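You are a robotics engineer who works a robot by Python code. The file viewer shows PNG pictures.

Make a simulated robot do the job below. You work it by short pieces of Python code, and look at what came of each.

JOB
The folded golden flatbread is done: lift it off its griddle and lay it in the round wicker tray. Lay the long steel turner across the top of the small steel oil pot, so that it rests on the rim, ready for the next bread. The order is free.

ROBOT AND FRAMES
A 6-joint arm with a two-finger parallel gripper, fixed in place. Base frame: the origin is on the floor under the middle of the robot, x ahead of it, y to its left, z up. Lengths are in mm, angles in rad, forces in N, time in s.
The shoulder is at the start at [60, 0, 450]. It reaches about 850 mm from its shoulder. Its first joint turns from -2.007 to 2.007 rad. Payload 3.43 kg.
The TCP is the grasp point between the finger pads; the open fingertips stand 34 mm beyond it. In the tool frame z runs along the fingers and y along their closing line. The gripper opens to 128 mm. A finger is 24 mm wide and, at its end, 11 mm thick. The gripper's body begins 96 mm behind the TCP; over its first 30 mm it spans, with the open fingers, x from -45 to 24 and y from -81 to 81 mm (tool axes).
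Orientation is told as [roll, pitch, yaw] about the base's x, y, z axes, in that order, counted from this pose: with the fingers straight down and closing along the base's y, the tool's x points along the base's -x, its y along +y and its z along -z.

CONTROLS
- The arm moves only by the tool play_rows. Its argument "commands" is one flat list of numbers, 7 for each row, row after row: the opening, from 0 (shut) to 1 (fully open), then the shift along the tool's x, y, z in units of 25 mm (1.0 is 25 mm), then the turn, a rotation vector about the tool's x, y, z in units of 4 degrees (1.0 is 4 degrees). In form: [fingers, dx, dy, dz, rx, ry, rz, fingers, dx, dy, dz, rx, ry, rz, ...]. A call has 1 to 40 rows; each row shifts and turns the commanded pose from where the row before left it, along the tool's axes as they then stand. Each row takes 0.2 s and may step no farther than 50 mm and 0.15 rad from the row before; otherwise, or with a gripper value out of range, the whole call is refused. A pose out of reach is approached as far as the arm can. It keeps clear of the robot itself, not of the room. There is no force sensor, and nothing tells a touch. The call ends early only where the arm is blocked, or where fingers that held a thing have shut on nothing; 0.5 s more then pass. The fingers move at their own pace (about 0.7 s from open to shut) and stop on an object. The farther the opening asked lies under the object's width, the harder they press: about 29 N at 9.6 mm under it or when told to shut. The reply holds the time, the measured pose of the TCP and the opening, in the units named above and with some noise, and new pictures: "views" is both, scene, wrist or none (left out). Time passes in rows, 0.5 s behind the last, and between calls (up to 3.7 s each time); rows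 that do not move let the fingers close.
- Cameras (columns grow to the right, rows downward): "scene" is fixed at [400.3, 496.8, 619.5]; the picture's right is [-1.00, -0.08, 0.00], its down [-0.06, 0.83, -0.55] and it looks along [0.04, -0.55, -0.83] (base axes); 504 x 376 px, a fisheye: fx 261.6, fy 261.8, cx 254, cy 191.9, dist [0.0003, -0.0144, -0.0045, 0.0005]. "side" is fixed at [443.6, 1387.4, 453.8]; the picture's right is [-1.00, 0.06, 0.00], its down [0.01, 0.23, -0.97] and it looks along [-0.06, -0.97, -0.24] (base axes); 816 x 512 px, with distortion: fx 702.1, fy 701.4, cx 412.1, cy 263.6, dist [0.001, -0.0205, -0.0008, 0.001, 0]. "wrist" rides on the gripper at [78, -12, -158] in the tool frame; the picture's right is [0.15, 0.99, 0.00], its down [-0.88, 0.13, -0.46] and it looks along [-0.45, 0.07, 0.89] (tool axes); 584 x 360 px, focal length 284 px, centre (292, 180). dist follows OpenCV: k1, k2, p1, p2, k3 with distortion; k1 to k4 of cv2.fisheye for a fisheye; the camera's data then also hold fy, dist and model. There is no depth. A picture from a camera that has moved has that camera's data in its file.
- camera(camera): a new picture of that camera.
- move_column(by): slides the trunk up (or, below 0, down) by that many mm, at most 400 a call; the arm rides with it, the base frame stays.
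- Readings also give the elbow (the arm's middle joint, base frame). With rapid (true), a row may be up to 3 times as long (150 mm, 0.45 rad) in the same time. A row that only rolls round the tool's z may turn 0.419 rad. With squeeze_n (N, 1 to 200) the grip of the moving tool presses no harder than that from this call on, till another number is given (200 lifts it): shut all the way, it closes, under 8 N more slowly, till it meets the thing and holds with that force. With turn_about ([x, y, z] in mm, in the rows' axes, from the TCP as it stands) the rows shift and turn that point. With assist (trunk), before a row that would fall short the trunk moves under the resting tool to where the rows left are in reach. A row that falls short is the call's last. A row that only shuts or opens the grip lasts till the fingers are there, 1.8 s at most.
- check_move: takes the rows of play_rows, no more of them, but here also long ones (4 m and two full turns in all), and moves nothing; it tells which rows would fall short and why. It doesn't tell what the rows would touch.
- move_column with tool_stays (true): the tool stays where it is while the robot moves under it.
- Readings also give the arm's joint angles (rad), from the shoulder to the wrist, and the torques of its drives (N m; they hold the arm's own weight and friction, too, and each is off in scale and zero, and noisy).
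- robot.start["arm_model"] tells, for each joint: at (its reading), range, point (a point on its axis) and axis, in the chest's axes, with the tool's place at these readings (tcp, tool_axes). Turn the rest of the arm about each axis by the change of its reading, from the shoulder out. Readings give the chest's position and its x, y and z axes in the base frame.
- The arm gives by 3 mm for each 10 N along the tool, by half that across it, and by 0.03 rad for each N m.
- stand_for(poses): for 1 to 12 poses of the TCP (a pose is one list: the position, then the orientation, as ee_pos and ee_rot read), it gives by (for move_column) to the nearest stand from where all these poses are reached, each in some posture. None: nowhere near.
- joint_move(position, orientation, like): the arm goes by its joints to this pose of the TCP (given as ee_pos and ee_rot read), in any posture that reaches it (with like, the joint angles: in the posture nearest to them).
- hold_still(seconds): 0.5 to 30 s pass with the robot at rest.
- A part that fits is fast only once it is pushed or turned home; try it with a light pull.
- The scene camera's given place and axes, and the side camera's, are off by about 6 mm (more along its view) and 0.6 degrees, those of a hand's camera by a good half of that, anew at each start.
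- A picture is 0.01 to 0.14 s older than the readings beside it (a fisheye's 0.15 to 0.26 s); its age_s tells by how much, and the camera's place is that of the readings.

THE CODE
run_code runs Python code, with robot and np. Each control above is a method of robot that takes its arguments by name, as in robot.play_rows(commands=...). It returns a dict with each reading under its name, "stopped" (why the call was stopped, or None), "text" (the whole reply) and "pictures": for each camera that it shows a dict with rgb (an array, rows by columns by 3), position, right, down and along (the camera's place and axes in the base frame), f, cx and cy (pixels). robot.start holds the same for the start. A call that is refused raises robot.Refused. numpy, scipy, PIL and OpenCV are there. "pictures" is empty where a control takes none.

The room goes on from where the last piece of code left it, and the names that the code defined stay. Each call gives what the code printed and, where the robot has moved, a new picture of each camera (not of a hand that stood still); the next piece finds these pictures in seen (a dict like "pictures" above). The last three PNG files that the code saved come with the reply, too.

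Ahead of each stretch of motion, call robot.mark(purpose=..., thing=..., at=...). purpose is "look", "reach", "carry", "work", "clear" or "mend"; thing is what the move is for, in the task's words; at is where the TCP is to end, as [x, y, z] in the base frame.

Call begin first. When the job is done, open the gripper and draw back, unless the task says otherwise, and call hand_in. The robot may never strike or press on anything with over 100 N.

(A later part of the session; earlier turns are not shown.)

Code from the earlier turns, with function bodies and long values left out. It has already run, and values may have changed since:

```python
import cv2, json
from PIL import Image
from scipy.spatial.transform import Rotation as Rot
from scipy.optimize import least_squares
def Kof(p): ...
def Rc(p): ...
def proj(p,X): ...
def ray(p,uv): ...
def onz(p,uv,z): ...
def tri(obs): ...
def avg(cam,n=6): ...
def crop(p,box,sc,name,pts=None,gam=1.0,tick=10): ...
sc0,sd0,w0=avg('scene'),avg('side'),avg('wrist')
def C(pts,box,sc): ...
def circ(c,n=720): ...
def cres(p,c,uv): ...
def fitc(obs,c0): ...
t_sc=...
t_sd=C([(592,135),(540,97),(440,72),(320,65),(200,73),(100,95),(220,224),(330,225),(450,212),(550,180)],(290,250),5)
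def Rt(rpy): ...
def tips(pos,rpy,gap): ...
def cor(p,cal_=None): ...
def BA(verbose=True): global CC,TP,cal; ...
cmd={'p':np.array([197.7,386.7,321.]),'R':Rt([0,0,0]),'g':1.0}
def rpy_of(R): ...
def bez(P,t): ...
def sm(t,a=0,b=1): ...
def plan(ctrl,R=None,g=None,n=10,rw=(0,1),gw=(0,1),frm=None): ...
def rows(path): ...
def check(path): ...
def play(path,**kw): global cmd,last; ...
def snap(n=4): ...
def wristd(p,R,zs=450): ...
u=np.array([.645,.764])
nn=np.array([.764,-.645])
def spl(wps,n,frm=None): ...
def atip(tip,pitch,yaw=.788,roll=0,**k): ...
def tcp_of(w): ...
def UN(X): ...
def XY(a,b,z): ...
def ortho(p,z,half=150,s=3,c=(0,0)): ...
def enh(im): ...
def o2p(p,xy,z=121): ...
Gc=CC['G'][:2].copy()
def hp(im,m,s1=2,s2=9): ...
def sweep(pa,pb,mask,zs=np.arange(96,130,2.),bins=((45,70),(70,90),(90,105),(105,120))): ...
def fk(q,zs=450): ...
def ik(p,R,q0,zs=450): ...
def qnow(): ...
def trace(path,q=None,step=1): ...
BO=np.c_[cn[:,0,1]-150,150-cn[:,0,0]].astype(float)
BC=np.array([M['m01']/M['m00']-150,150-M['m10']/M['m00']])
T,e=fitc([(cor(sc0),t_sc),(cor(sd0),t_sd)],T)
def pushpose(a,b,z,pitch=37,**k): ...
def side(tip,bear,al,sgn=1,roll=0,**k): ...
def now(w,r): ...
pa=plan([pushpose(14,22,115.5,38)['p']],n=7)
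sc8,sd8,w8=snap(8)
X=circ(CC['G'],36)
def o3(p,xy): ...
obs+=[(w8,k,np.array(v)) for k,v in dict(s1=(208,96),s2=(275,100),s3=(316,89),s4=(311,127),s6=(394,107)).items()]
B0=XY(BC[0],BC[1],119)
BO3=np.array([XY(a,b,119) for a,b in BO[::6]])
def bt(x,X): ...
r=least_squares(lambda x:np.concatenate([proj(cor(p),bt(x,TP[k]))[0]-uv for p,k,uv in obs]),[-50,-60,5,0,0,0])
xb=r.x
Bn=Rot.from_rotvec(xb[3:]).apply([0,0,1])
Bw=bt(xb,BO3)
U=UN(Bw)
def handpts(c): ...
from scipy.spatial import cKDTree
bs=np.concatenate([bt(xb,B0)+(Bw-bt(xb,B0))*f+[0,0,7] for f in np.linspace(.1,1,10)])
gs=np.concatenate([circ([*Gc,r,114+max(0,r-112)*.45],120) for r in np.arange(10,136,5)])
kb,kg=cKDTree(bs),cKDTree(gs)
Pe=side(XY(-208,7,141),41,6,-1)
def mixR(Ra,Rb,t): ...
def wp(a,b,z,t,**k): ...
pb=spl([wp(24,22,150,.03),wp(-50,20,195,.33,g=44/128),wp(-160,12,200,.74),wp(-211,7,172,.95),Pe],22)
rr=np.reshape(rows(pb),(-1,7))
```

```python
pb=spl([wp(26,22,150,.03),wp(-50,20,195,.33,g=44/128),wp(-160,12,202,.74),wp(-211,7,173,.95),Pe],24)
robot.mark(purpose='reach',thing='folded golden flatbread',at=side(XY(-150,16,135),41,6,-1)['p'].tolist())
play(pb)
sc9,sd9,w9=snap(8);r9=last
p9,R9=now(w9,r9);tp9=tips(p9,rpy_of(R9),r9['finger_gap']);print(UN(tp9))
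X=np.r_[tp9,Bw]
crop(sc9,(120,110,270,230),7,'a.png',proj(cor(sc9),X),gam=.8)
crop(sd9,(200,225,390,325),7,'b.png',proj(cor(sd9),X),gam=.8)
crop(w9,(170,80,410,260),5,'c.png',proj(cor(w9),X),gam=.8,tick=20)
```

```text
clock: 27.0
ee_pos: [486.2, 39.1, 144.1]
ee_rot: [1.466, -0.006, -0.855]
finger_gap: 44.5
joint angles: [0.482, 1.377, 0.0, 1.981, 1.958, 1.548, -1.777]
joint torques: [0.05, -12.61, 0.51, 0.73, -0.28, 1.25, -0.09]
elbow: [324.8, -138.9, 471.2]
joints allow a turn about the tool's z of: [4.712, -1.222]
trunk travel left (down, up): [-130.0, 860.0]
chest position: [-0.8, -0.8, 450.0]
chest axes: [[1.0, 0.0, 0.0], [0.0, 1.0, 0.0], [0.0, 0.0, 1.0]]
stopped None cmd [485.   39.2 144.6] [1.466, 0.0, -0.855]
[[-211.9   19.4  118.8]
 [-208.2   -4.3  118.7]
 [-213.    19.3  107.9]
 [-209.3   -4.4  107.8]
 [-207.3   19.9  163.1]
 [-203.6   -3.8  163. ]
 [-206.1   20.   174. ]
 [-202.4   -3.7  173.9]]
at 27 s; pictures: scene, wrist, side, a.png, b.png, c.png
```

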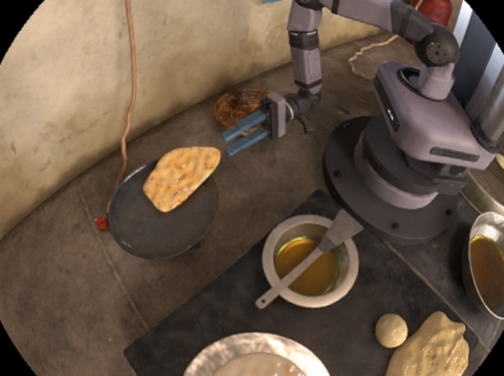

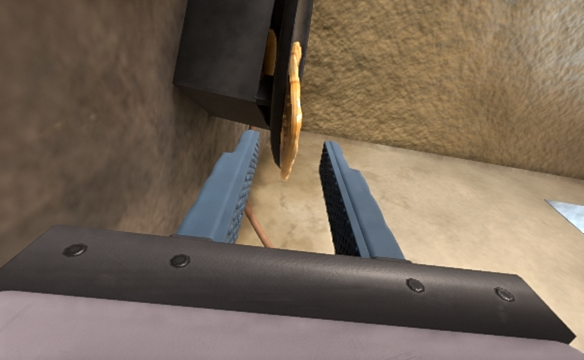

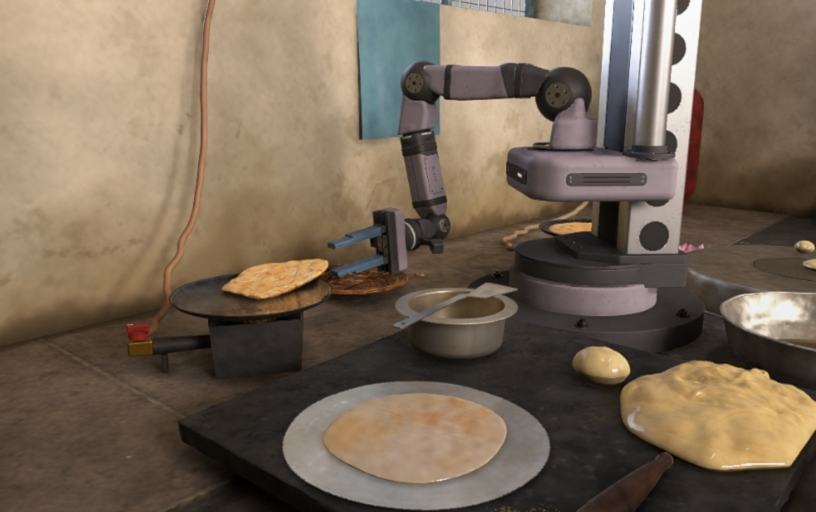

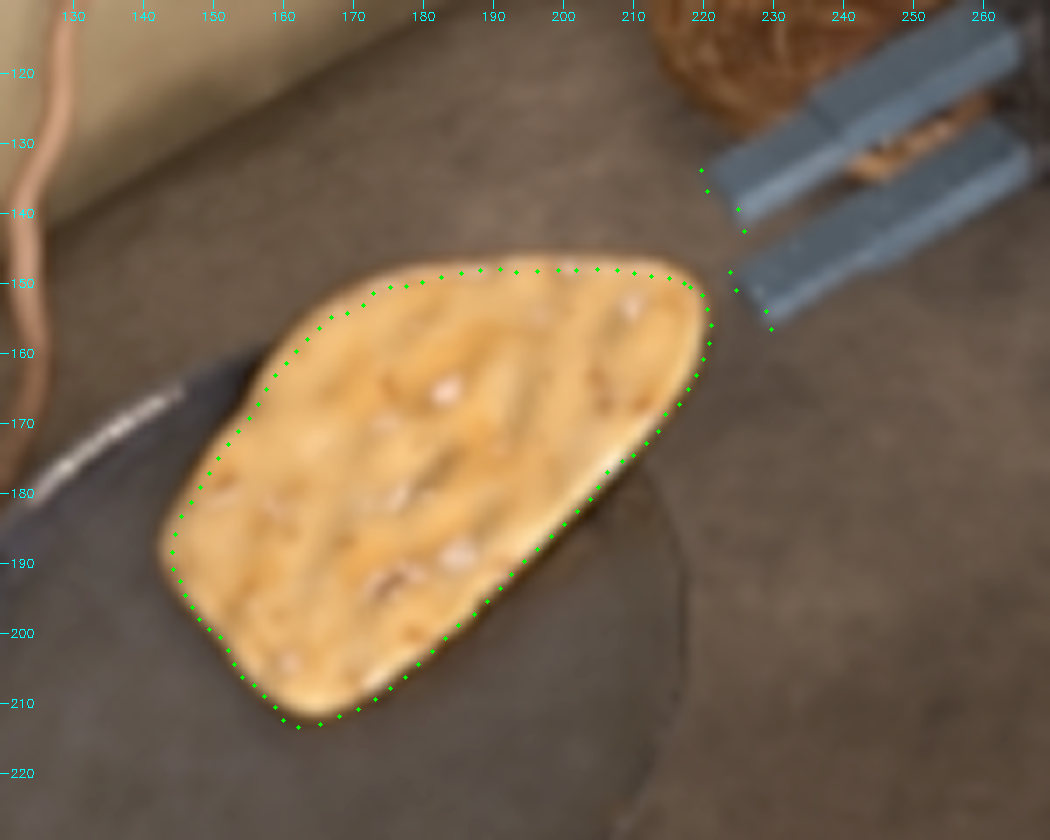

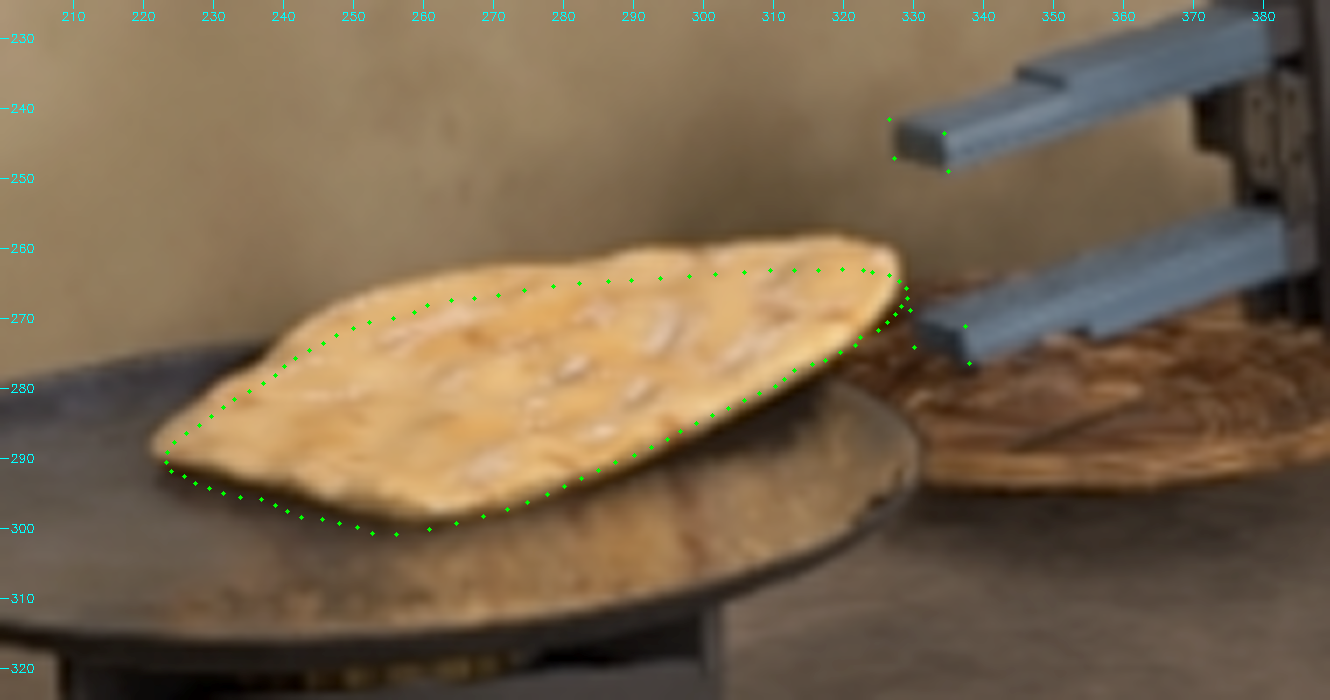

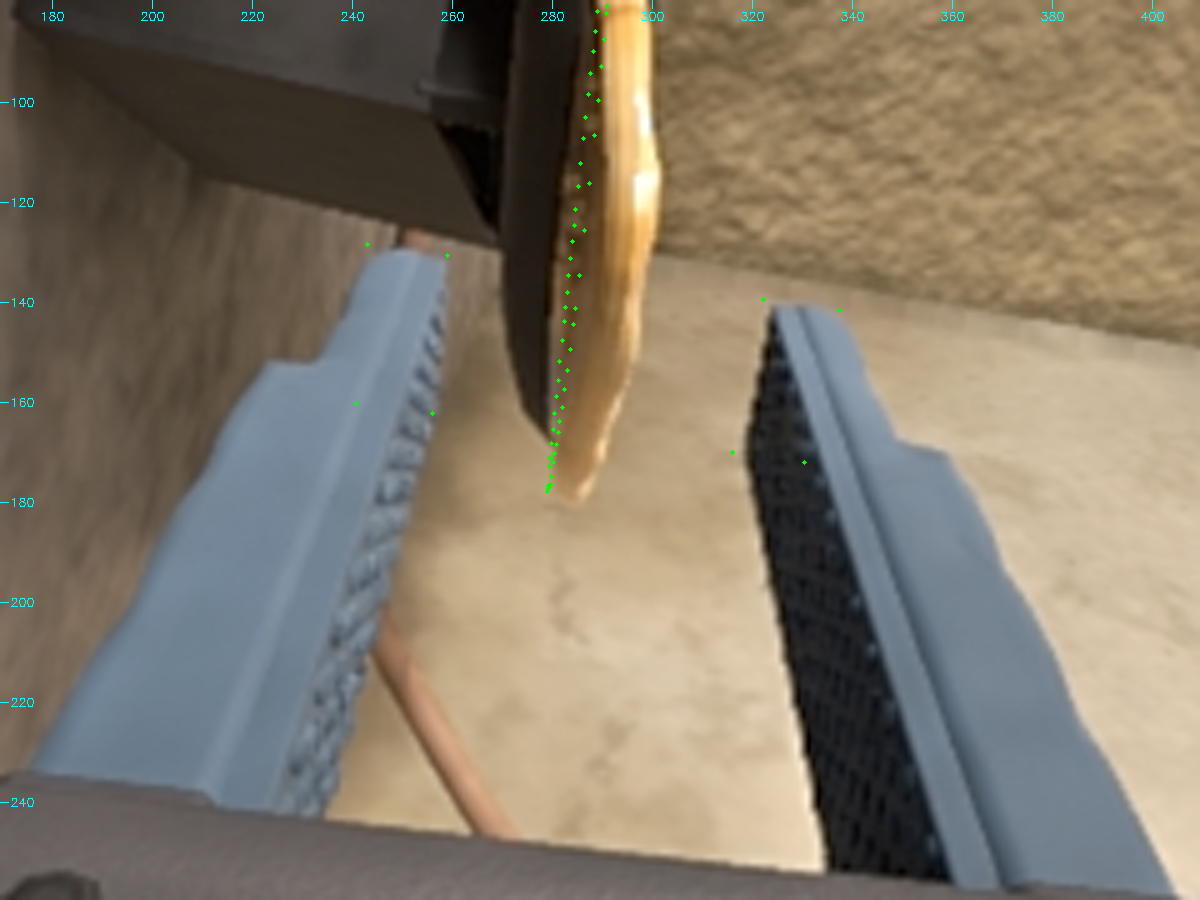

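```python
Pg=side(XY(-151,16,137),41,6.5,-1)
pb=plan([Pg['p']],Pg['R'],g=32/128,n=6);pb+=[dict(pb[-1],g=0.)]
robot.mark(purpose='reach',thing='folded golden flatbread',at=Pg['p'].tolist())
play(pb,squeeze_n=20)
sc10,sd10,w10=snap(6);r10=last
p10,R10=now(w10,r10);tp10=tips(p10,rpy_of(R10),r10['finger_gap']);print(UN(tp10))
X=np.r_[tp10,Bw]
crop(sc10,(120,110,270,230),7,'a.png',proj(cor(sc10),X),gam=.8)
crop(sd10,(200,225,390,325),7,'b.png',proj(cor(sd10),X),gam=.8)
crop(w10,(170,0,410,260),4,'c.png',gam=.8,tick=20)
```

```text
clock: 29.7
ee_pos: [529.3, 78.7, 141.1]
ee_rot: [1.459, 0.001, -0.853]
finger_gap: 5.9
joint angles: [0.298, 1.374, 0.0, 1.892, 2.131, 1.525, -1.677]
joint torques: [0.05, -13.76, 0.35, -0.17, -0.21, 1.28, -0.06]
elbow: [346.0, -88.5, 476.2]
joints allow a turn about the tool's z of: [4.538, -1.222]
trunk travel left (down, up): [-130.0, 860.0]
chest position: [-0.8, -0.8, 450.0]
chest axes: [[1.0, 0.0, 0.0], [0.0, 1.0, 0.0], [0.0, 0.0, 1.0]]
stopped None cmd [528.7  76.9 140.8] [1.457, 0.0, -0.855]
[[-151.3   28.1  134.5]
 [-147.8    4.4  134.5]
 [-152.6   27.9  123.6]
 [-149.     4.2  123.6]
 [-150.7   28.2  140.4]
 [-147.1    4.5  140.4]
 [-149.5   28.4  151.3]
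 [-145.9    4.7  151.3]]
at 30 s; pictures: scene, wrist, side, a.png, b.png, c.png
```

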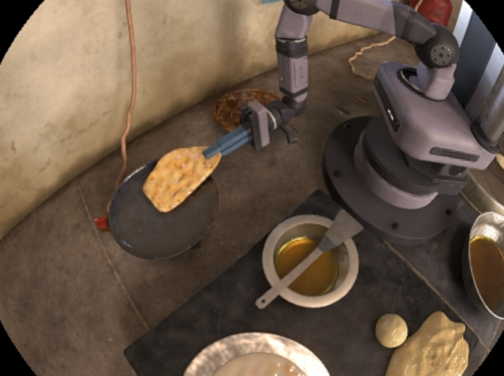

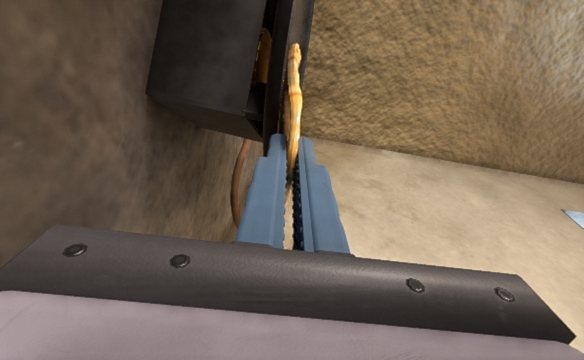

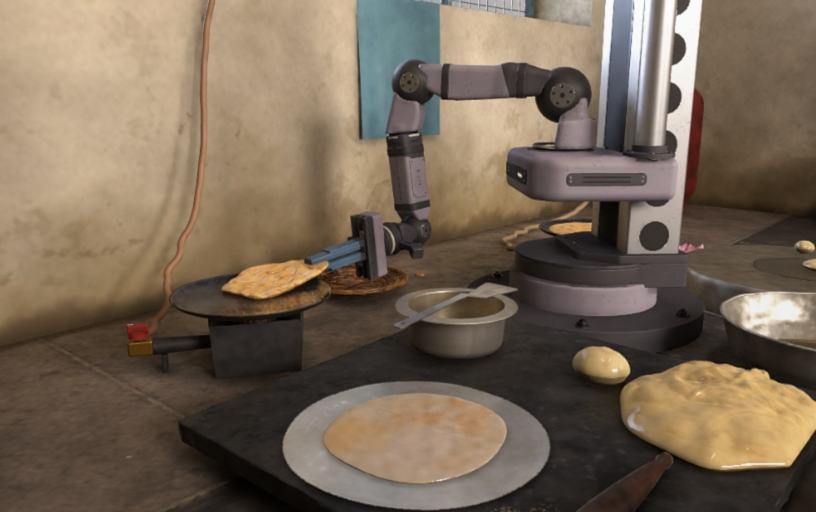

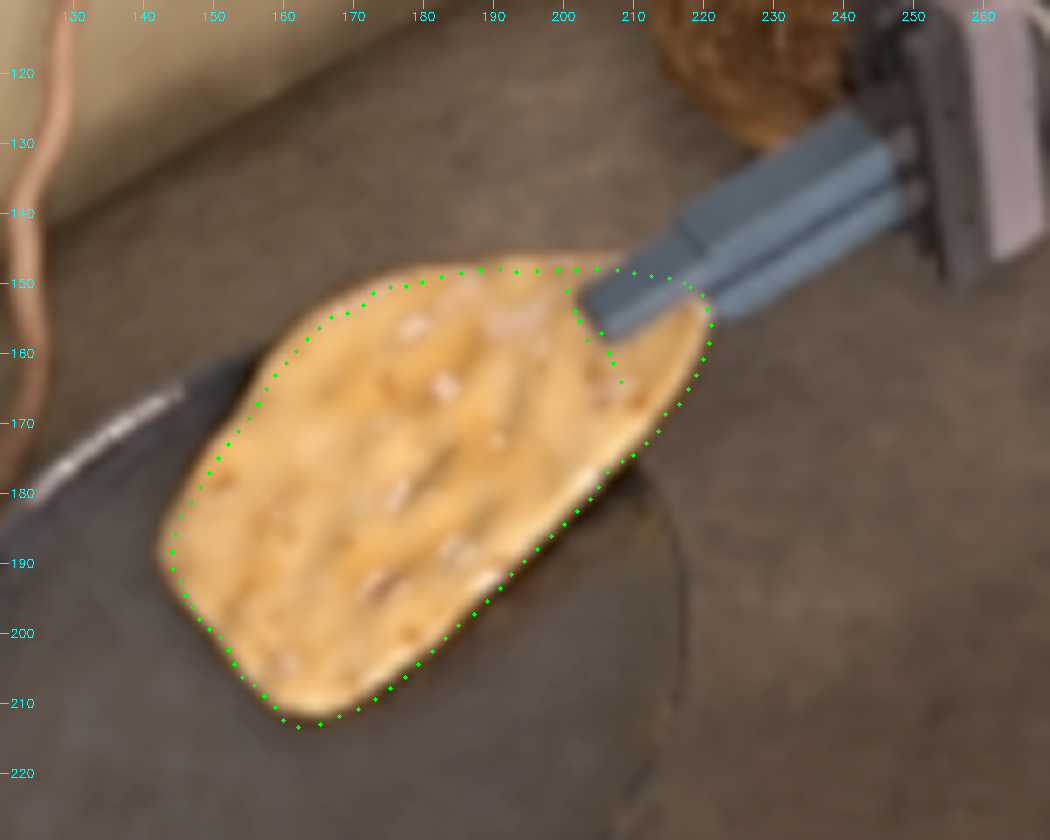

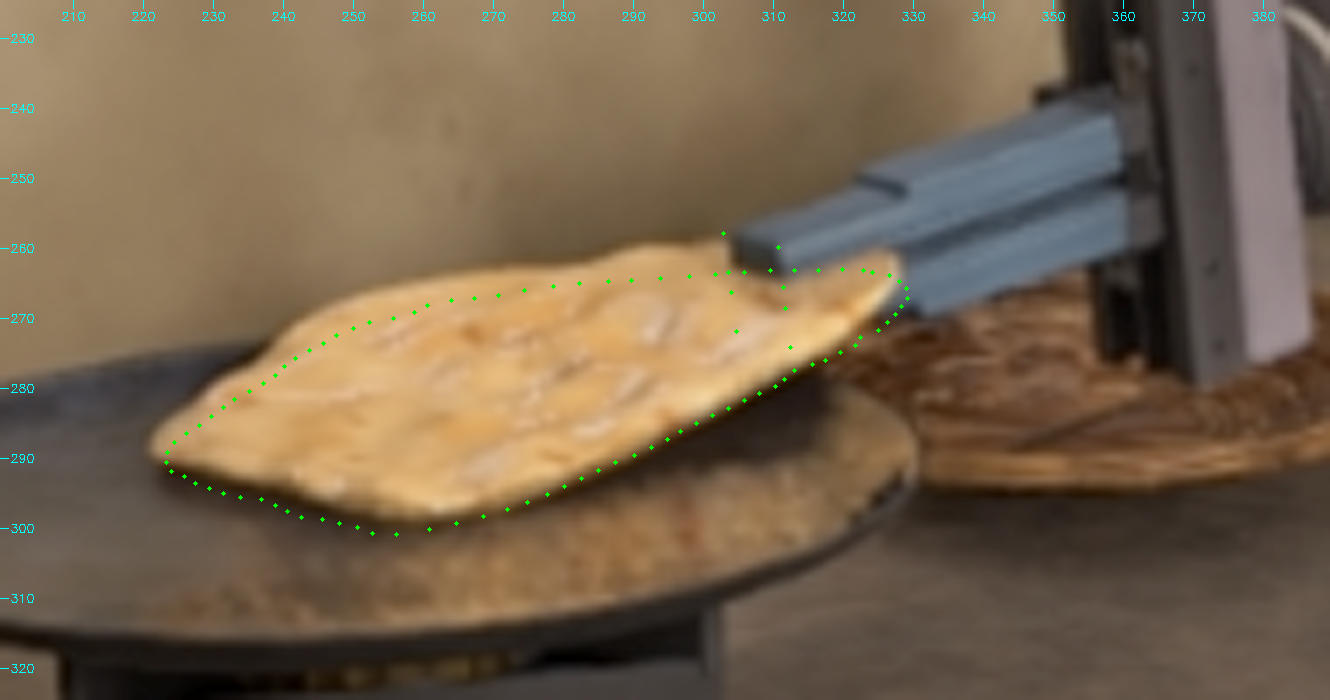

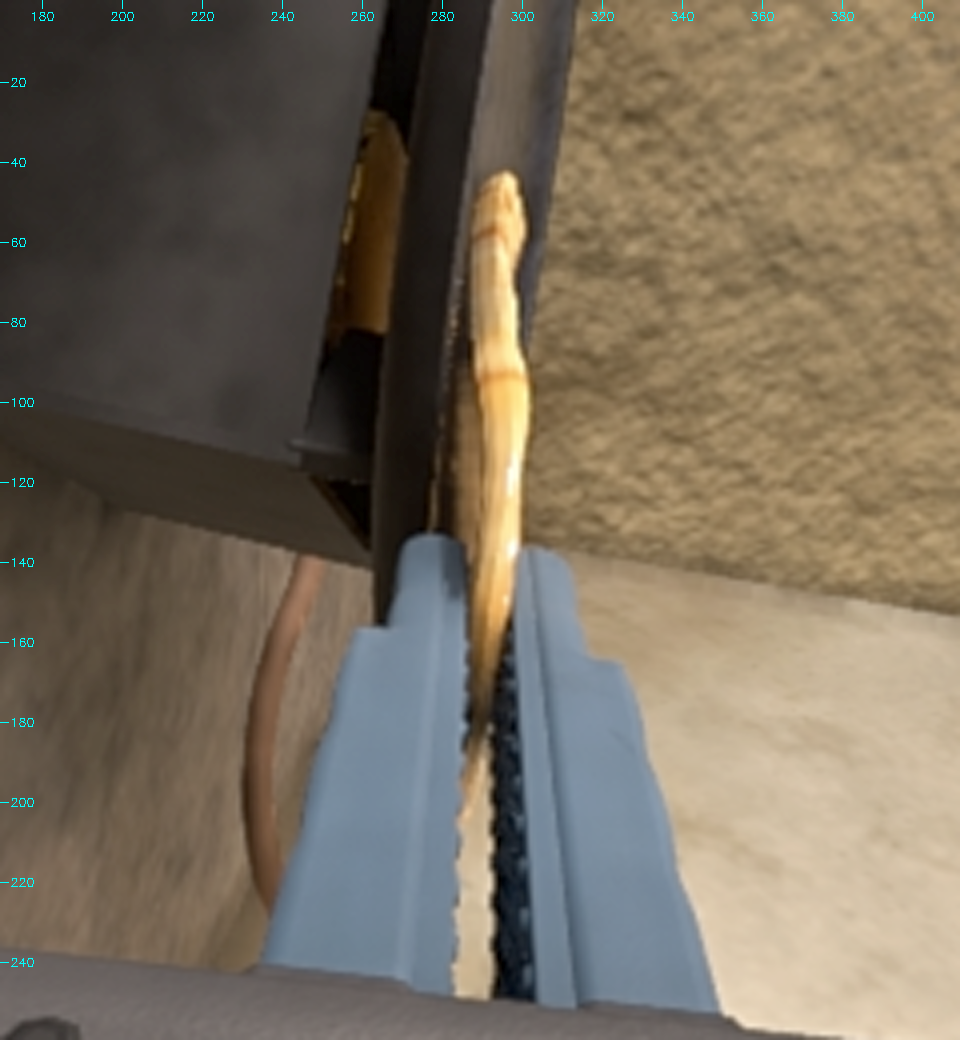

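```python
Bt=(Bw+[0,0,4]-p10)@R10
pb=spl([side(XY(-156,20,165),41,6,-1),side(XY(-170,28,190),40,5,-1)],7)
robot.mark(purpose='carry',thing='folded golden flatbread',at=[390,-275,68])
play(pb)
sc11,sd11,w11=snap(6);r11=last
p11,R11=now(w11,r11);X=p11+Bt@R11.T
crop(sc11,(120,90,270,220),7,'a.png',proj(cor(sc11),X),gam=.8)
crop(sd11,(200,205,390,325),7,'b.png',proj(cor(sd11),X),gam=.8)
crop(w11,(170,0,410,260),4,'c.png',proj(cor(w11),X),gam=.8,tick=20)
```

```text
clock: 31.6
ee_pos: [526.6, 54.7, 191.2]
ee_rot: [1.485, -0.001, -0.869]
finger_gap: 5.7
joint angles: [0.368, 1.223, 0.0, 2.021, 2.077, 1.536, -1.662]
joint torques: [0.0, -14.08, 0.13, -0.23, -0.17, 1.52, -0.1]
elbow: [332.7, -104.0, 519.9]
joints allow a turn about the tool's z of: [4.538, -1.222]
trunk travel left (down, up): [-130.0, 860.0]
chest position: [-0.8, -0.8, 450.0]
chest axes: [[1.0, 0.0, -0.0001], [0.0, 1.0, 0.0], [0.0001, 0.0, 1.0]]
stopped None cmd [525.2  55.1 193. ] [1.484, 0.0, -0.873]
at 32 s; pictures: scene, wrist, side, a.png, b.png, c.png
```

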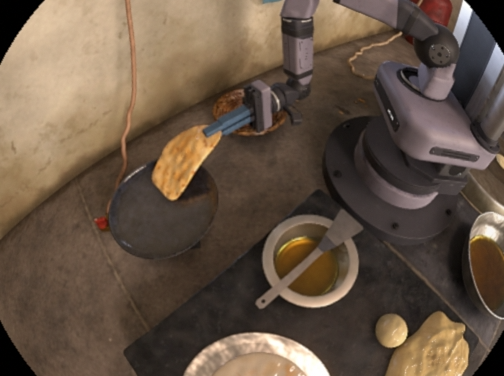

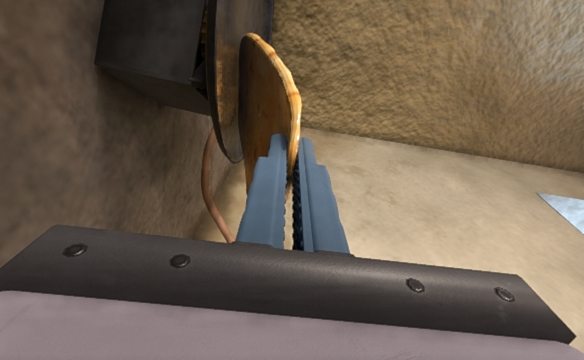

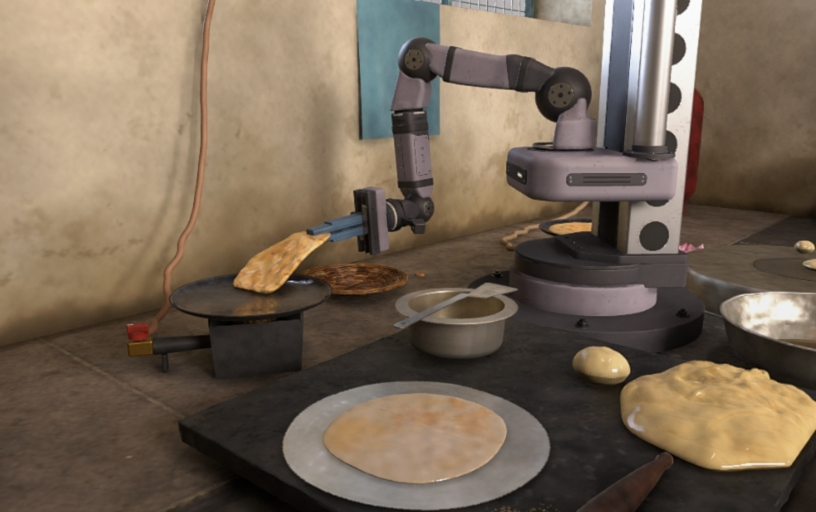

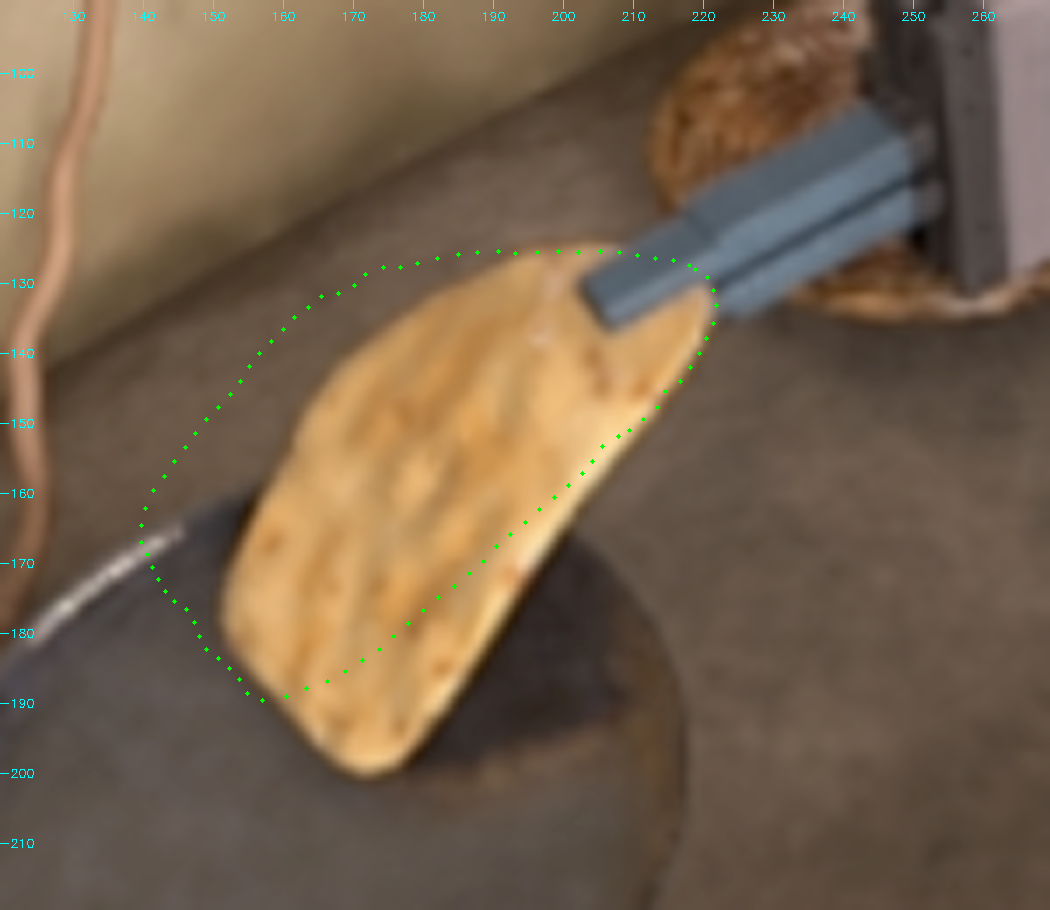

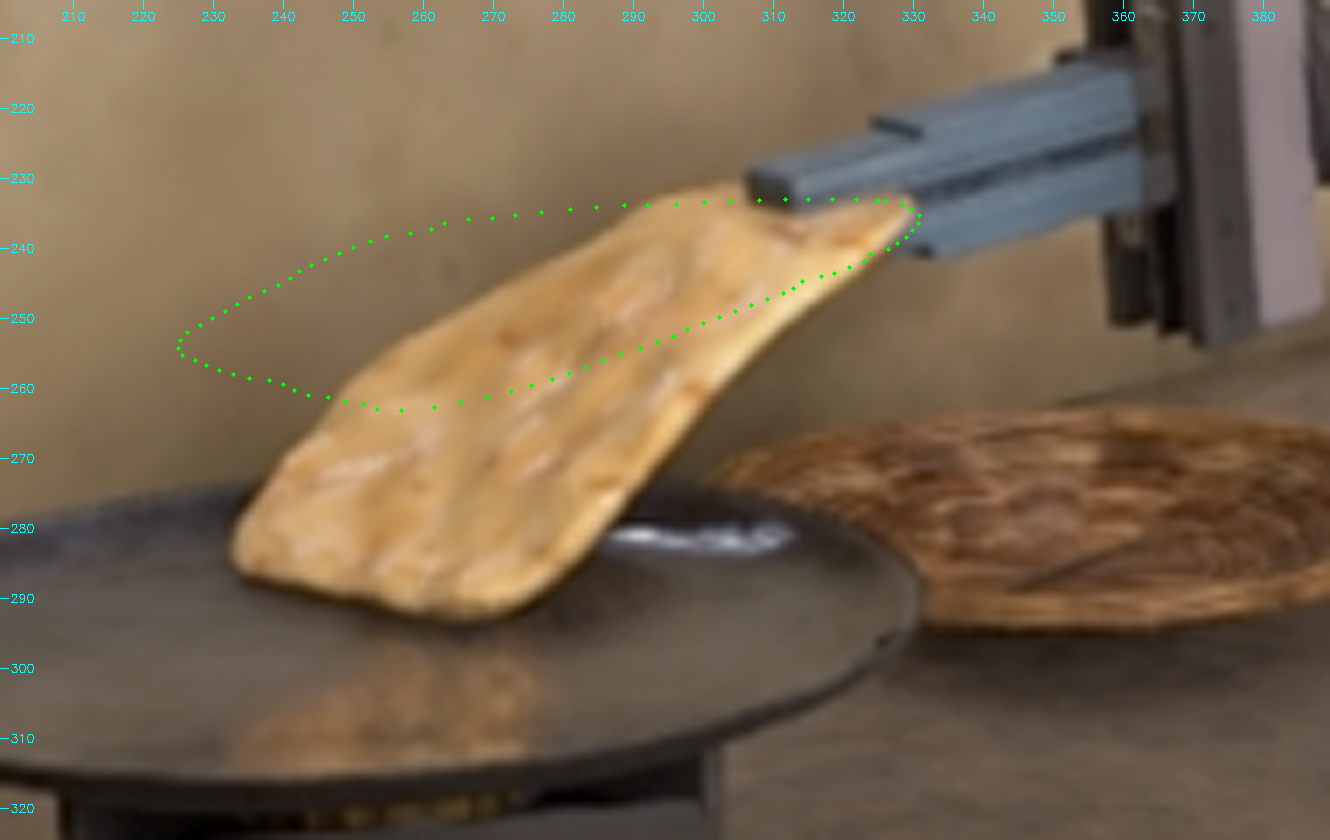

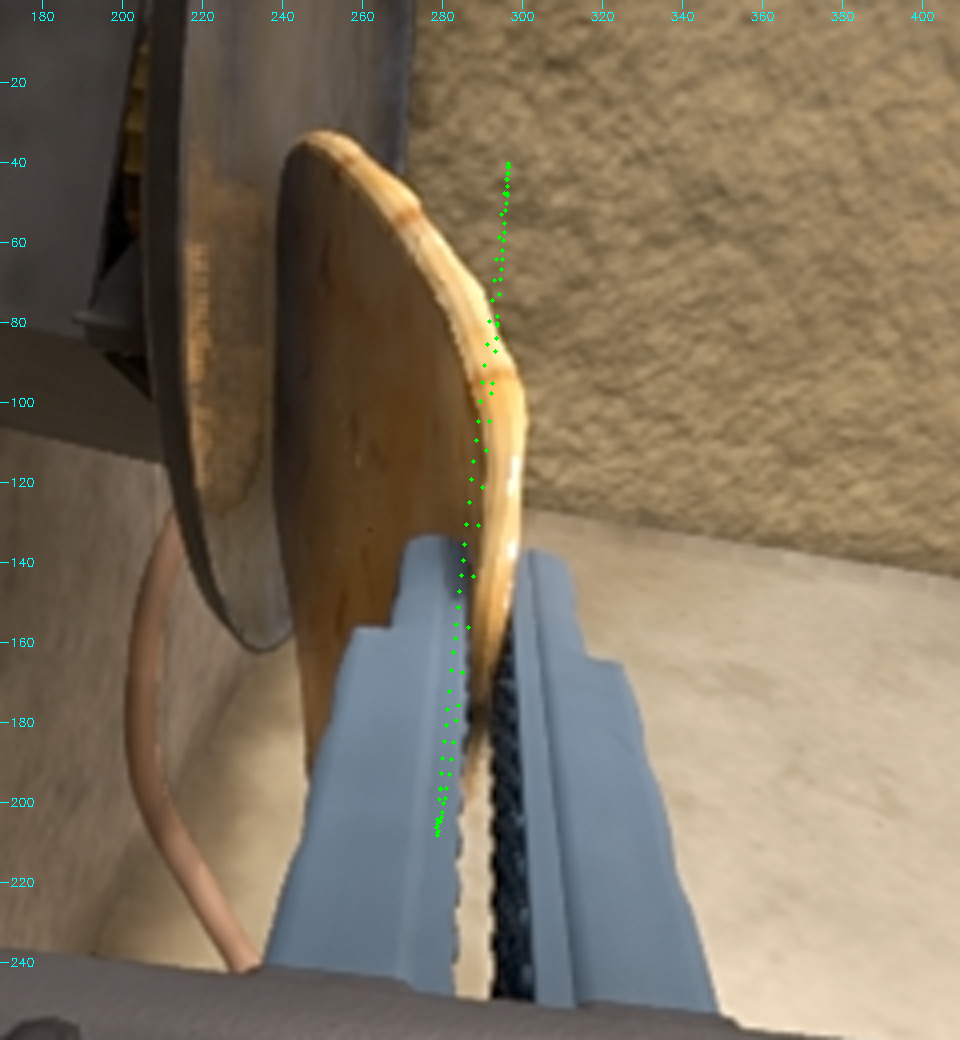

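```python
d=np.array([np.cos(np.radians(25)),np.sin(np.radians(25))]);dl=np.array([-d[1],d[0]])
def TR(a,b,z): return np.r_[T[:2]+a*d+b*dl,z]
def TU(X):
    X=np.atleast_2d(X);return np.c_[(X[:,:2]-T[:2])@d,(X[:,:2]-T[:2])@dl,X[:,2]]
pb=spl([side([553,66,245],39,5,-1),side([535,-20,280],35,6,-1),side([485,-170,255],28,9,-1),side(TR(-25,0,190),25,12,-1)],22)
trace(pb,step=3);check(pb);print([np.round(c['p']+34*c['R'][:,2]).tolist() for c in pb])
ok=robot.check_move(commands=rows(pb))['text'].startswith('every')
if ok:
    robot.mark(purpose='carry',thing='folded golden flatbread',at=side(TR(-62,0,45),25,25,-1)['p'].tolist())
    play(pb)
    sc12,sd12,w12=snap(6);r12=last
    p12,R12=now(w12,r12);X=np.r_[circ(T,36),tips(p12,rpy_of(R12),6)]
    crop(sc12,(190,35,320,150),8,'a.png',proj(cor(sc12),X),gam=.8)
    crop(sd12,(280,180,440,305),7,'b.png',proj(cor(sd12),X),gam=.8)
    crop(w12,(0,0,400,280),3,'c.png',proj(cor(w12),X),gam=.8,tick=20)
```

```text
0 tip [-170.   28.  192.] q [0.36, 1.21, 2.04, 2.08, 1.53, -1.66] wr [ 334. -106.  217.] el [ 330. -104.  522.] 0.0
3 tip [-171.   31.  223.] q [0.37, 1.1, 2.11, 2.09, 1.52, -1.63] wr [ 334. -107.  248.] el [ 321. -102.  552.] 0.0
6 tip [-196.   48.  264.] q [0.45, 0.95, 2.19, 2.03, 1.48, -1.57] wr [ 325. -131.  290.] el [ 295. -116.  593.] 0.0
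9 tip [-271.   86.  281.] q [0.69, 0.88, 2.19, 1.84, 1.44, -1.5] wr [ 296. -197.  312.] el [ 252. -161.  612.] 0.0
12 tip [-357.  121.  273.] q [0.93, 0.9, 2.1, 1.66, 1.42, -1.43] wr [ 257. -267.  312.] el [ 211. -205.  607.] 0.0
15 tip [-422.  144.  241.] q [1.09, 1.0, 1.95, 1.55, 1.4, -1.38] wr [ 227. -319.  289.] el [ 185. -239.  580.] 0.0
18 tip [-460.  158.  205.] q [1.16, 1.11, 1.81, 1.5, 1.38, -1.35] wr [ 212. -349.  261.] el [ 172. -259.  550.] 0.0
21 tip [-474.  163.  190.] q [1.18, 1.16, 1.76, 1.48, 1.38, -1.34] wr [ 206. -360.  249.] el [ 167. -266.  537.] 0.0
every row is in reach
[[551.0, 77.0, 192.0], [552.0, 77.0, 199.0], [552.0, 76.0, 210.0], [553.0, 74.0, 223.0], [553.0, 70.0, 238.0], [552.0, 60.0, 252.0], [550.0, 43.0, 264.0], [545.0, 20.0, 273.0], [538.0, -8.0, 279.0], [530.0, -38.0, 281.0], [521.0, -68.0, 282.0], [511.0, -98.0, 279.0], [501.0, -126.0, 273.0], [492.0, -151.0, 264.0], [484.0, -173.0, 253.0], [477.0, -191.0, 241.0], [472.0, -206.0, 228.0], [467.0, -219.0, 215.0], [464.0, -229.0, 205.0], [461.0, -236.0, 197.0], [459.0, -241.0, 192.0], [459.0, -243.0, 190.0]]
clock: 36.5
ee_pos: [429.3, -257.0, 197.1]
ee_rot: [1.364, -0.003, -1.133]
finger_gap: 5.2
joint angles: [1.183, 1.164, 0.0, 1.747, 1.473, 1.381, -1.337]
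joint torques: [-0.21, -14.32, 0.51, -1.8, 0.17, 1.48, -0.06]
elbow: [167.7, -265.2, 534.0]
joints allow a turn about the tool's z of: [4.363, -1.571]
trunk travel left (down, up): [-130.0, 860.0]
chest position: [-0.8, -0.8, 450.0]
chest axes: [[1.0, 0.0, -0.0001], [0.0, 1.0, 0.0], [0.0001, 0.0, 1.0]]
stopped None cmd [ 428.6 -256.7  197.1] [1.361, 0.0, -1.134]
at 37 s; pictures: scene, wrist, side, a.png, b.png, c.png
```

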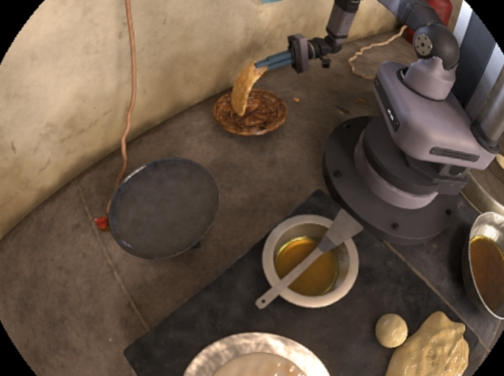

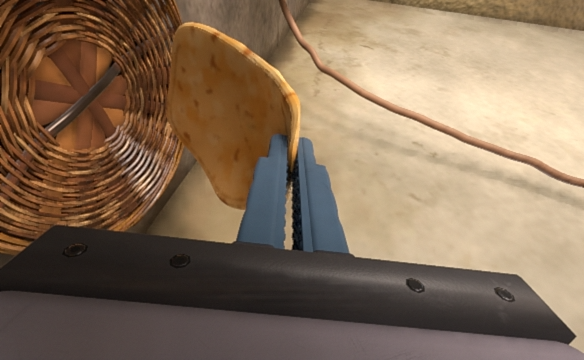

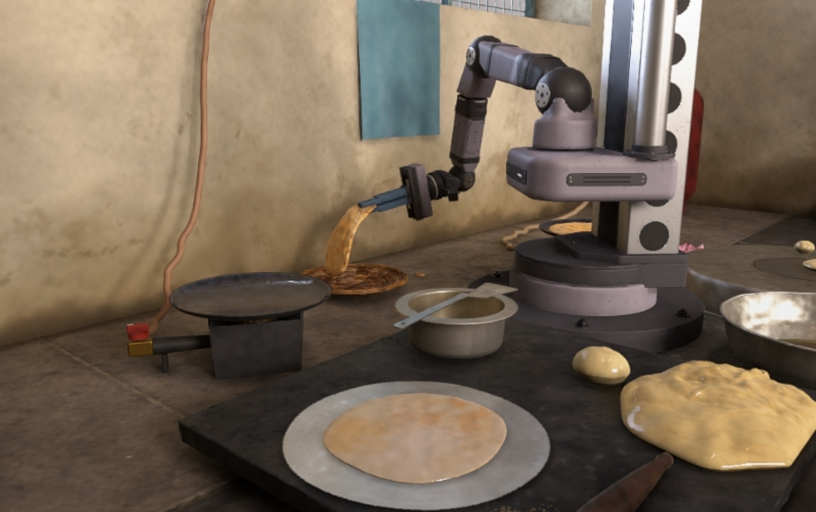

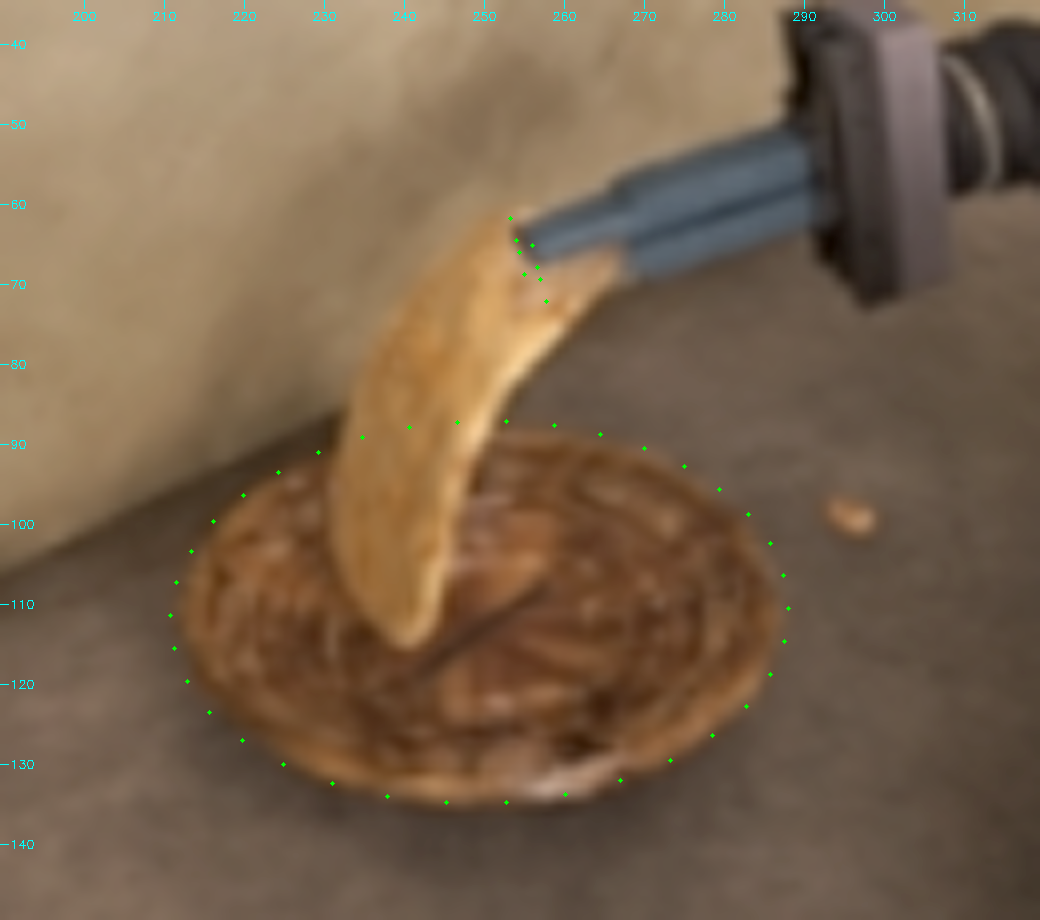

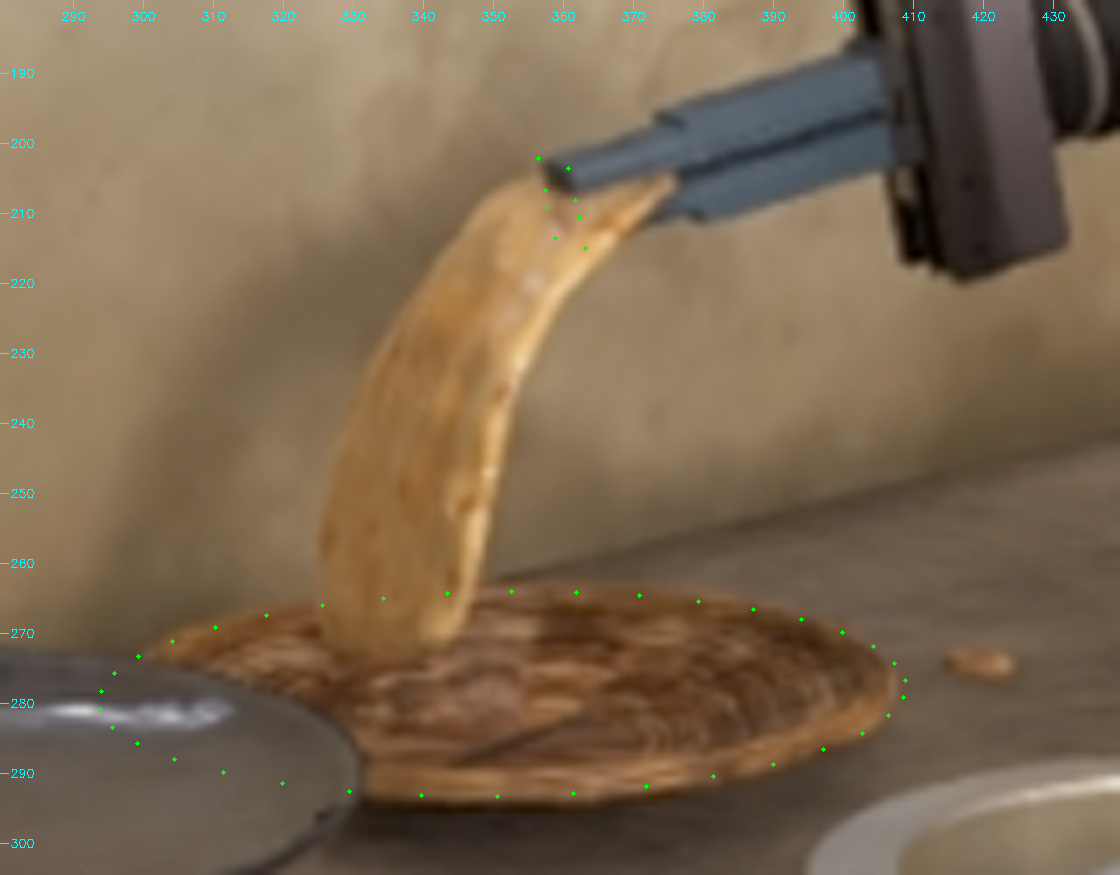

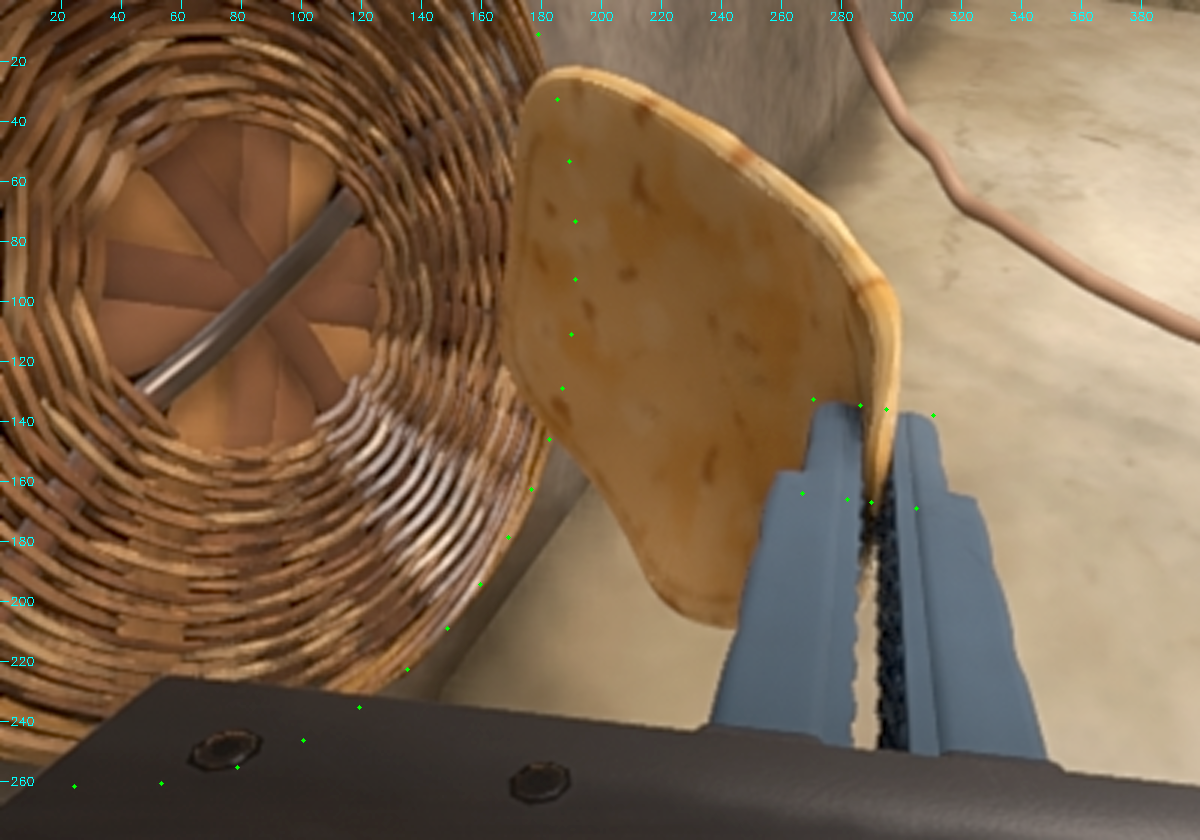

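```python
t_w=C([(520,10),(540,60),(547,440),(515,520),(470,595),(420,655),(375,692)],(0,0),3)
T2,e=fitc([(cor(sc0),t_sc),(cor(sd0),t_sd),(cor(w12),t_w)],T);print(T2,e)
cs,cd,cw=cor(sc12),cor(sd12),cor(w12)
def t3(a,b,c):
    o=[]
    if a:o.append((cs,C([a],(190,35),8)[0]))
    if b:o.append((cd,C([b],(280,180),7)[0]))
    if c:o.append((cw,C([c],(0,0),3)[0]))
    X,e=tri(o);return TU(X)[0],e
print('stick mid',t3((478,632),(517,737),(255,300)))
print('stick ends',t3((410,682),(450,765),(350,205)),t3((548,590),(582,707),(148,392)))
print('corner F',t3((402,645),(430,648),(530,95)))
print('corner L',t3((338,555),(328,643),(503,350)))
print('s6',t3(None,(466,505),(647,108)),'s10',t3(None,(507,392),(742,157)),'s9',t3(None,(606,228),(870,287)))
print(Bt[:,0].min(),Bt[:,0].max(),Bt[:,2].min(),Bt[:,2].max(),cv2.minEnclosingCircle(Bt[:,[0,2]].astype(np.float32)))
```

```text
[ 480.7 -233.7   25.9  135.2] 0.7828592821312429
stick mid (array([-2.1, -0.8,  5.5]), [array([ 0.7, -0.8]), array([-0.9,  1.2]), array([ 1.2, -1.3])])
stick ends (array([35.7, 23.2,  6.9]), [array([ 1.3, -0.9]), array([-2. ,  1.1]), array([ 0.3, -1.9])]) (array([-38.7, -18.4,   6.8]), [array([-0.2, -0.9]), array([0.7, 1.4]), array([ 2.3, -1. ])])
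corner F (array([53.1, 60.6, 59.2]), [array([ 0.2, -0.2]), array([-0.1,  0.4]), array([0.7, 0. ])])
corner L (array([ 55.5, -22.7,  44.3]), [array([0.3, 0.5]), array([-0.3, -0.4]), array([0.7, 0.9])])
s6 (array([ 39. ,  62.5, 104.8]), [array([0.4, 0.6]), array([1.9, 1.1])]) s10 (array([ 21.4,  55.8, 139.3]), [array([0.2, 0.5]), array([1.4, 0.7])]) s9 (array([-22.7,  37.6, 186.4]), [array([0.1, 0.6]), array([1.9, 0.8])])
-79.91521707121488 68.98166029740604 -6.483408882300141 199.92962468125577 ((6.651927947998047, 98.50220489501953), 104.99617004394531)
at 37 s; pictures: none, as the robot has not moved
```

```python
pb=spl([side(TR(4,-5,176),25,12,-1),side(TR(8,-6,155),25,12,-1),side(TR(-18,-6,128),25,14,-1),side(TR(-45,-6,93),25,19,-1),side(TR(-58,-6,60),25,24,-1)],15)
trace(pb,step=3);print([TU(c['p']+34*c['R'][:,2])[0].round().tolist() for c in pb]);print([round(handpts(c)[:,2].min()) for c in pb])
fin=spl([side(TR(-62,-6,32),25,30,-1)],5,frm=pb[-1])
t=robot.check_move(commands=rows(pb+fin))['text'];print(t)
if t.startswith('every'):
    robot.mark(purpose='carry',thing='folded golden flatbread',at=fin[-1]['p'].tolist())
    play(pb)
    sc13,sd13,w13=snap(4);r13=last
    crop(sc13,(190,55,320,150),8,'a.png',gam=.8)
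    crop(sd13,(280,220,440,305),7,'b.png',gam=.8)
```

```text
0 tip [-472.  165.  189.] q [1.18, 1.16, 1.75, 1.48, 1.38, -1.34] wr [ 208. -360.  249.] el [ 169. -265.  536.] 0.0
3 tip [-450.  179.  178.] q [1.11, 1.2, 1.71, 1.54, 1.36, -1.34] wr [ 233. -353.  237.] el [ 188. -261.  524.] 0.0
6 tip [-459.  177.  138.] q [1.13, 1.32, 1.61, 1.53, 1.35, -1.35] wr [ 227. -357.  202.] el [ 185. -269.  490.] 0.0
9 tip [-491.  162.   99.] q [1.2, 1.36, 1.57, 1.44, 1.28, -1.35] wr [ 201. -370.  188.] el [ 166. -279.  477.] 0.0
12 tip [-504.  156.   67.] q [1.22, 1.4, 1.54, 1.4, 1.2, -1.35] wr [ 196. -372.  178.] el [ 162. -281.  467.] 0.0
14 tip [-506.  155.   60.] q [1.22, 1.4, 1.53, 1.4, 1.18, -1.35] wr [ 195. -372.  176.] el [ 162. -281.  465.] 0.0
[[-23.0, -0.0, 189.0], [-16.0, -2.0, 188.0], [-7.0, -3.0, 184.0], [3.0, -5.0, 178.0], [9.0, -6.0, 165.0], [6.0, -6.0, 151.0], [-6.0, -6.0, 138.0], [-21.0, -6.0, 126.0], [-33.0, -6.0, 113.0], [-42.0, -6.0, 99.0], [-48.0, -6.0, 87.0], [-52.0, -6.0, 76.0], [-55.0, -6.0, 67.0], [-57.0, -6.0, 62.0], [-58.0, -6.0, 60.0]]
[135, 133, 130, 123, 111, 97, 86, 77, 69, 61, 53, 47, 41, 38, 37]
every row is in reach
clock: 40.1
ee_pos: [404.9, -273.7, 71.9]
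ee_rot: [1.151, -0.004, -1.13]
finger_gap: 4.7
joint angles: [1.218, 1.405, 0.0, 1.525, 1.395, 1.178, -1.346]
joint torques: [-0.39, -14.42, 0.35, -1.64, 0.14, 1.34, -0.03]
elbow: [161.6, -280.5, 466.2]
joints allow a turn about the tool's z of: [4.363, -1.571]
trunk travel left (down, up): [-130.0, 860.0]
chest position: [-0.8, -0.8, 450.0]
chest axes: [[1.0, 0.0, 0.0], [0.0, 1.0, 0.0], [0.0, 0.0, 1.0]]
stopped None cmd [ 403.2 -275.1   73.8] [1.152, -0.0, -1.134]
at 40 s; pictures: scene, wrist, side, a.png, b.png
```

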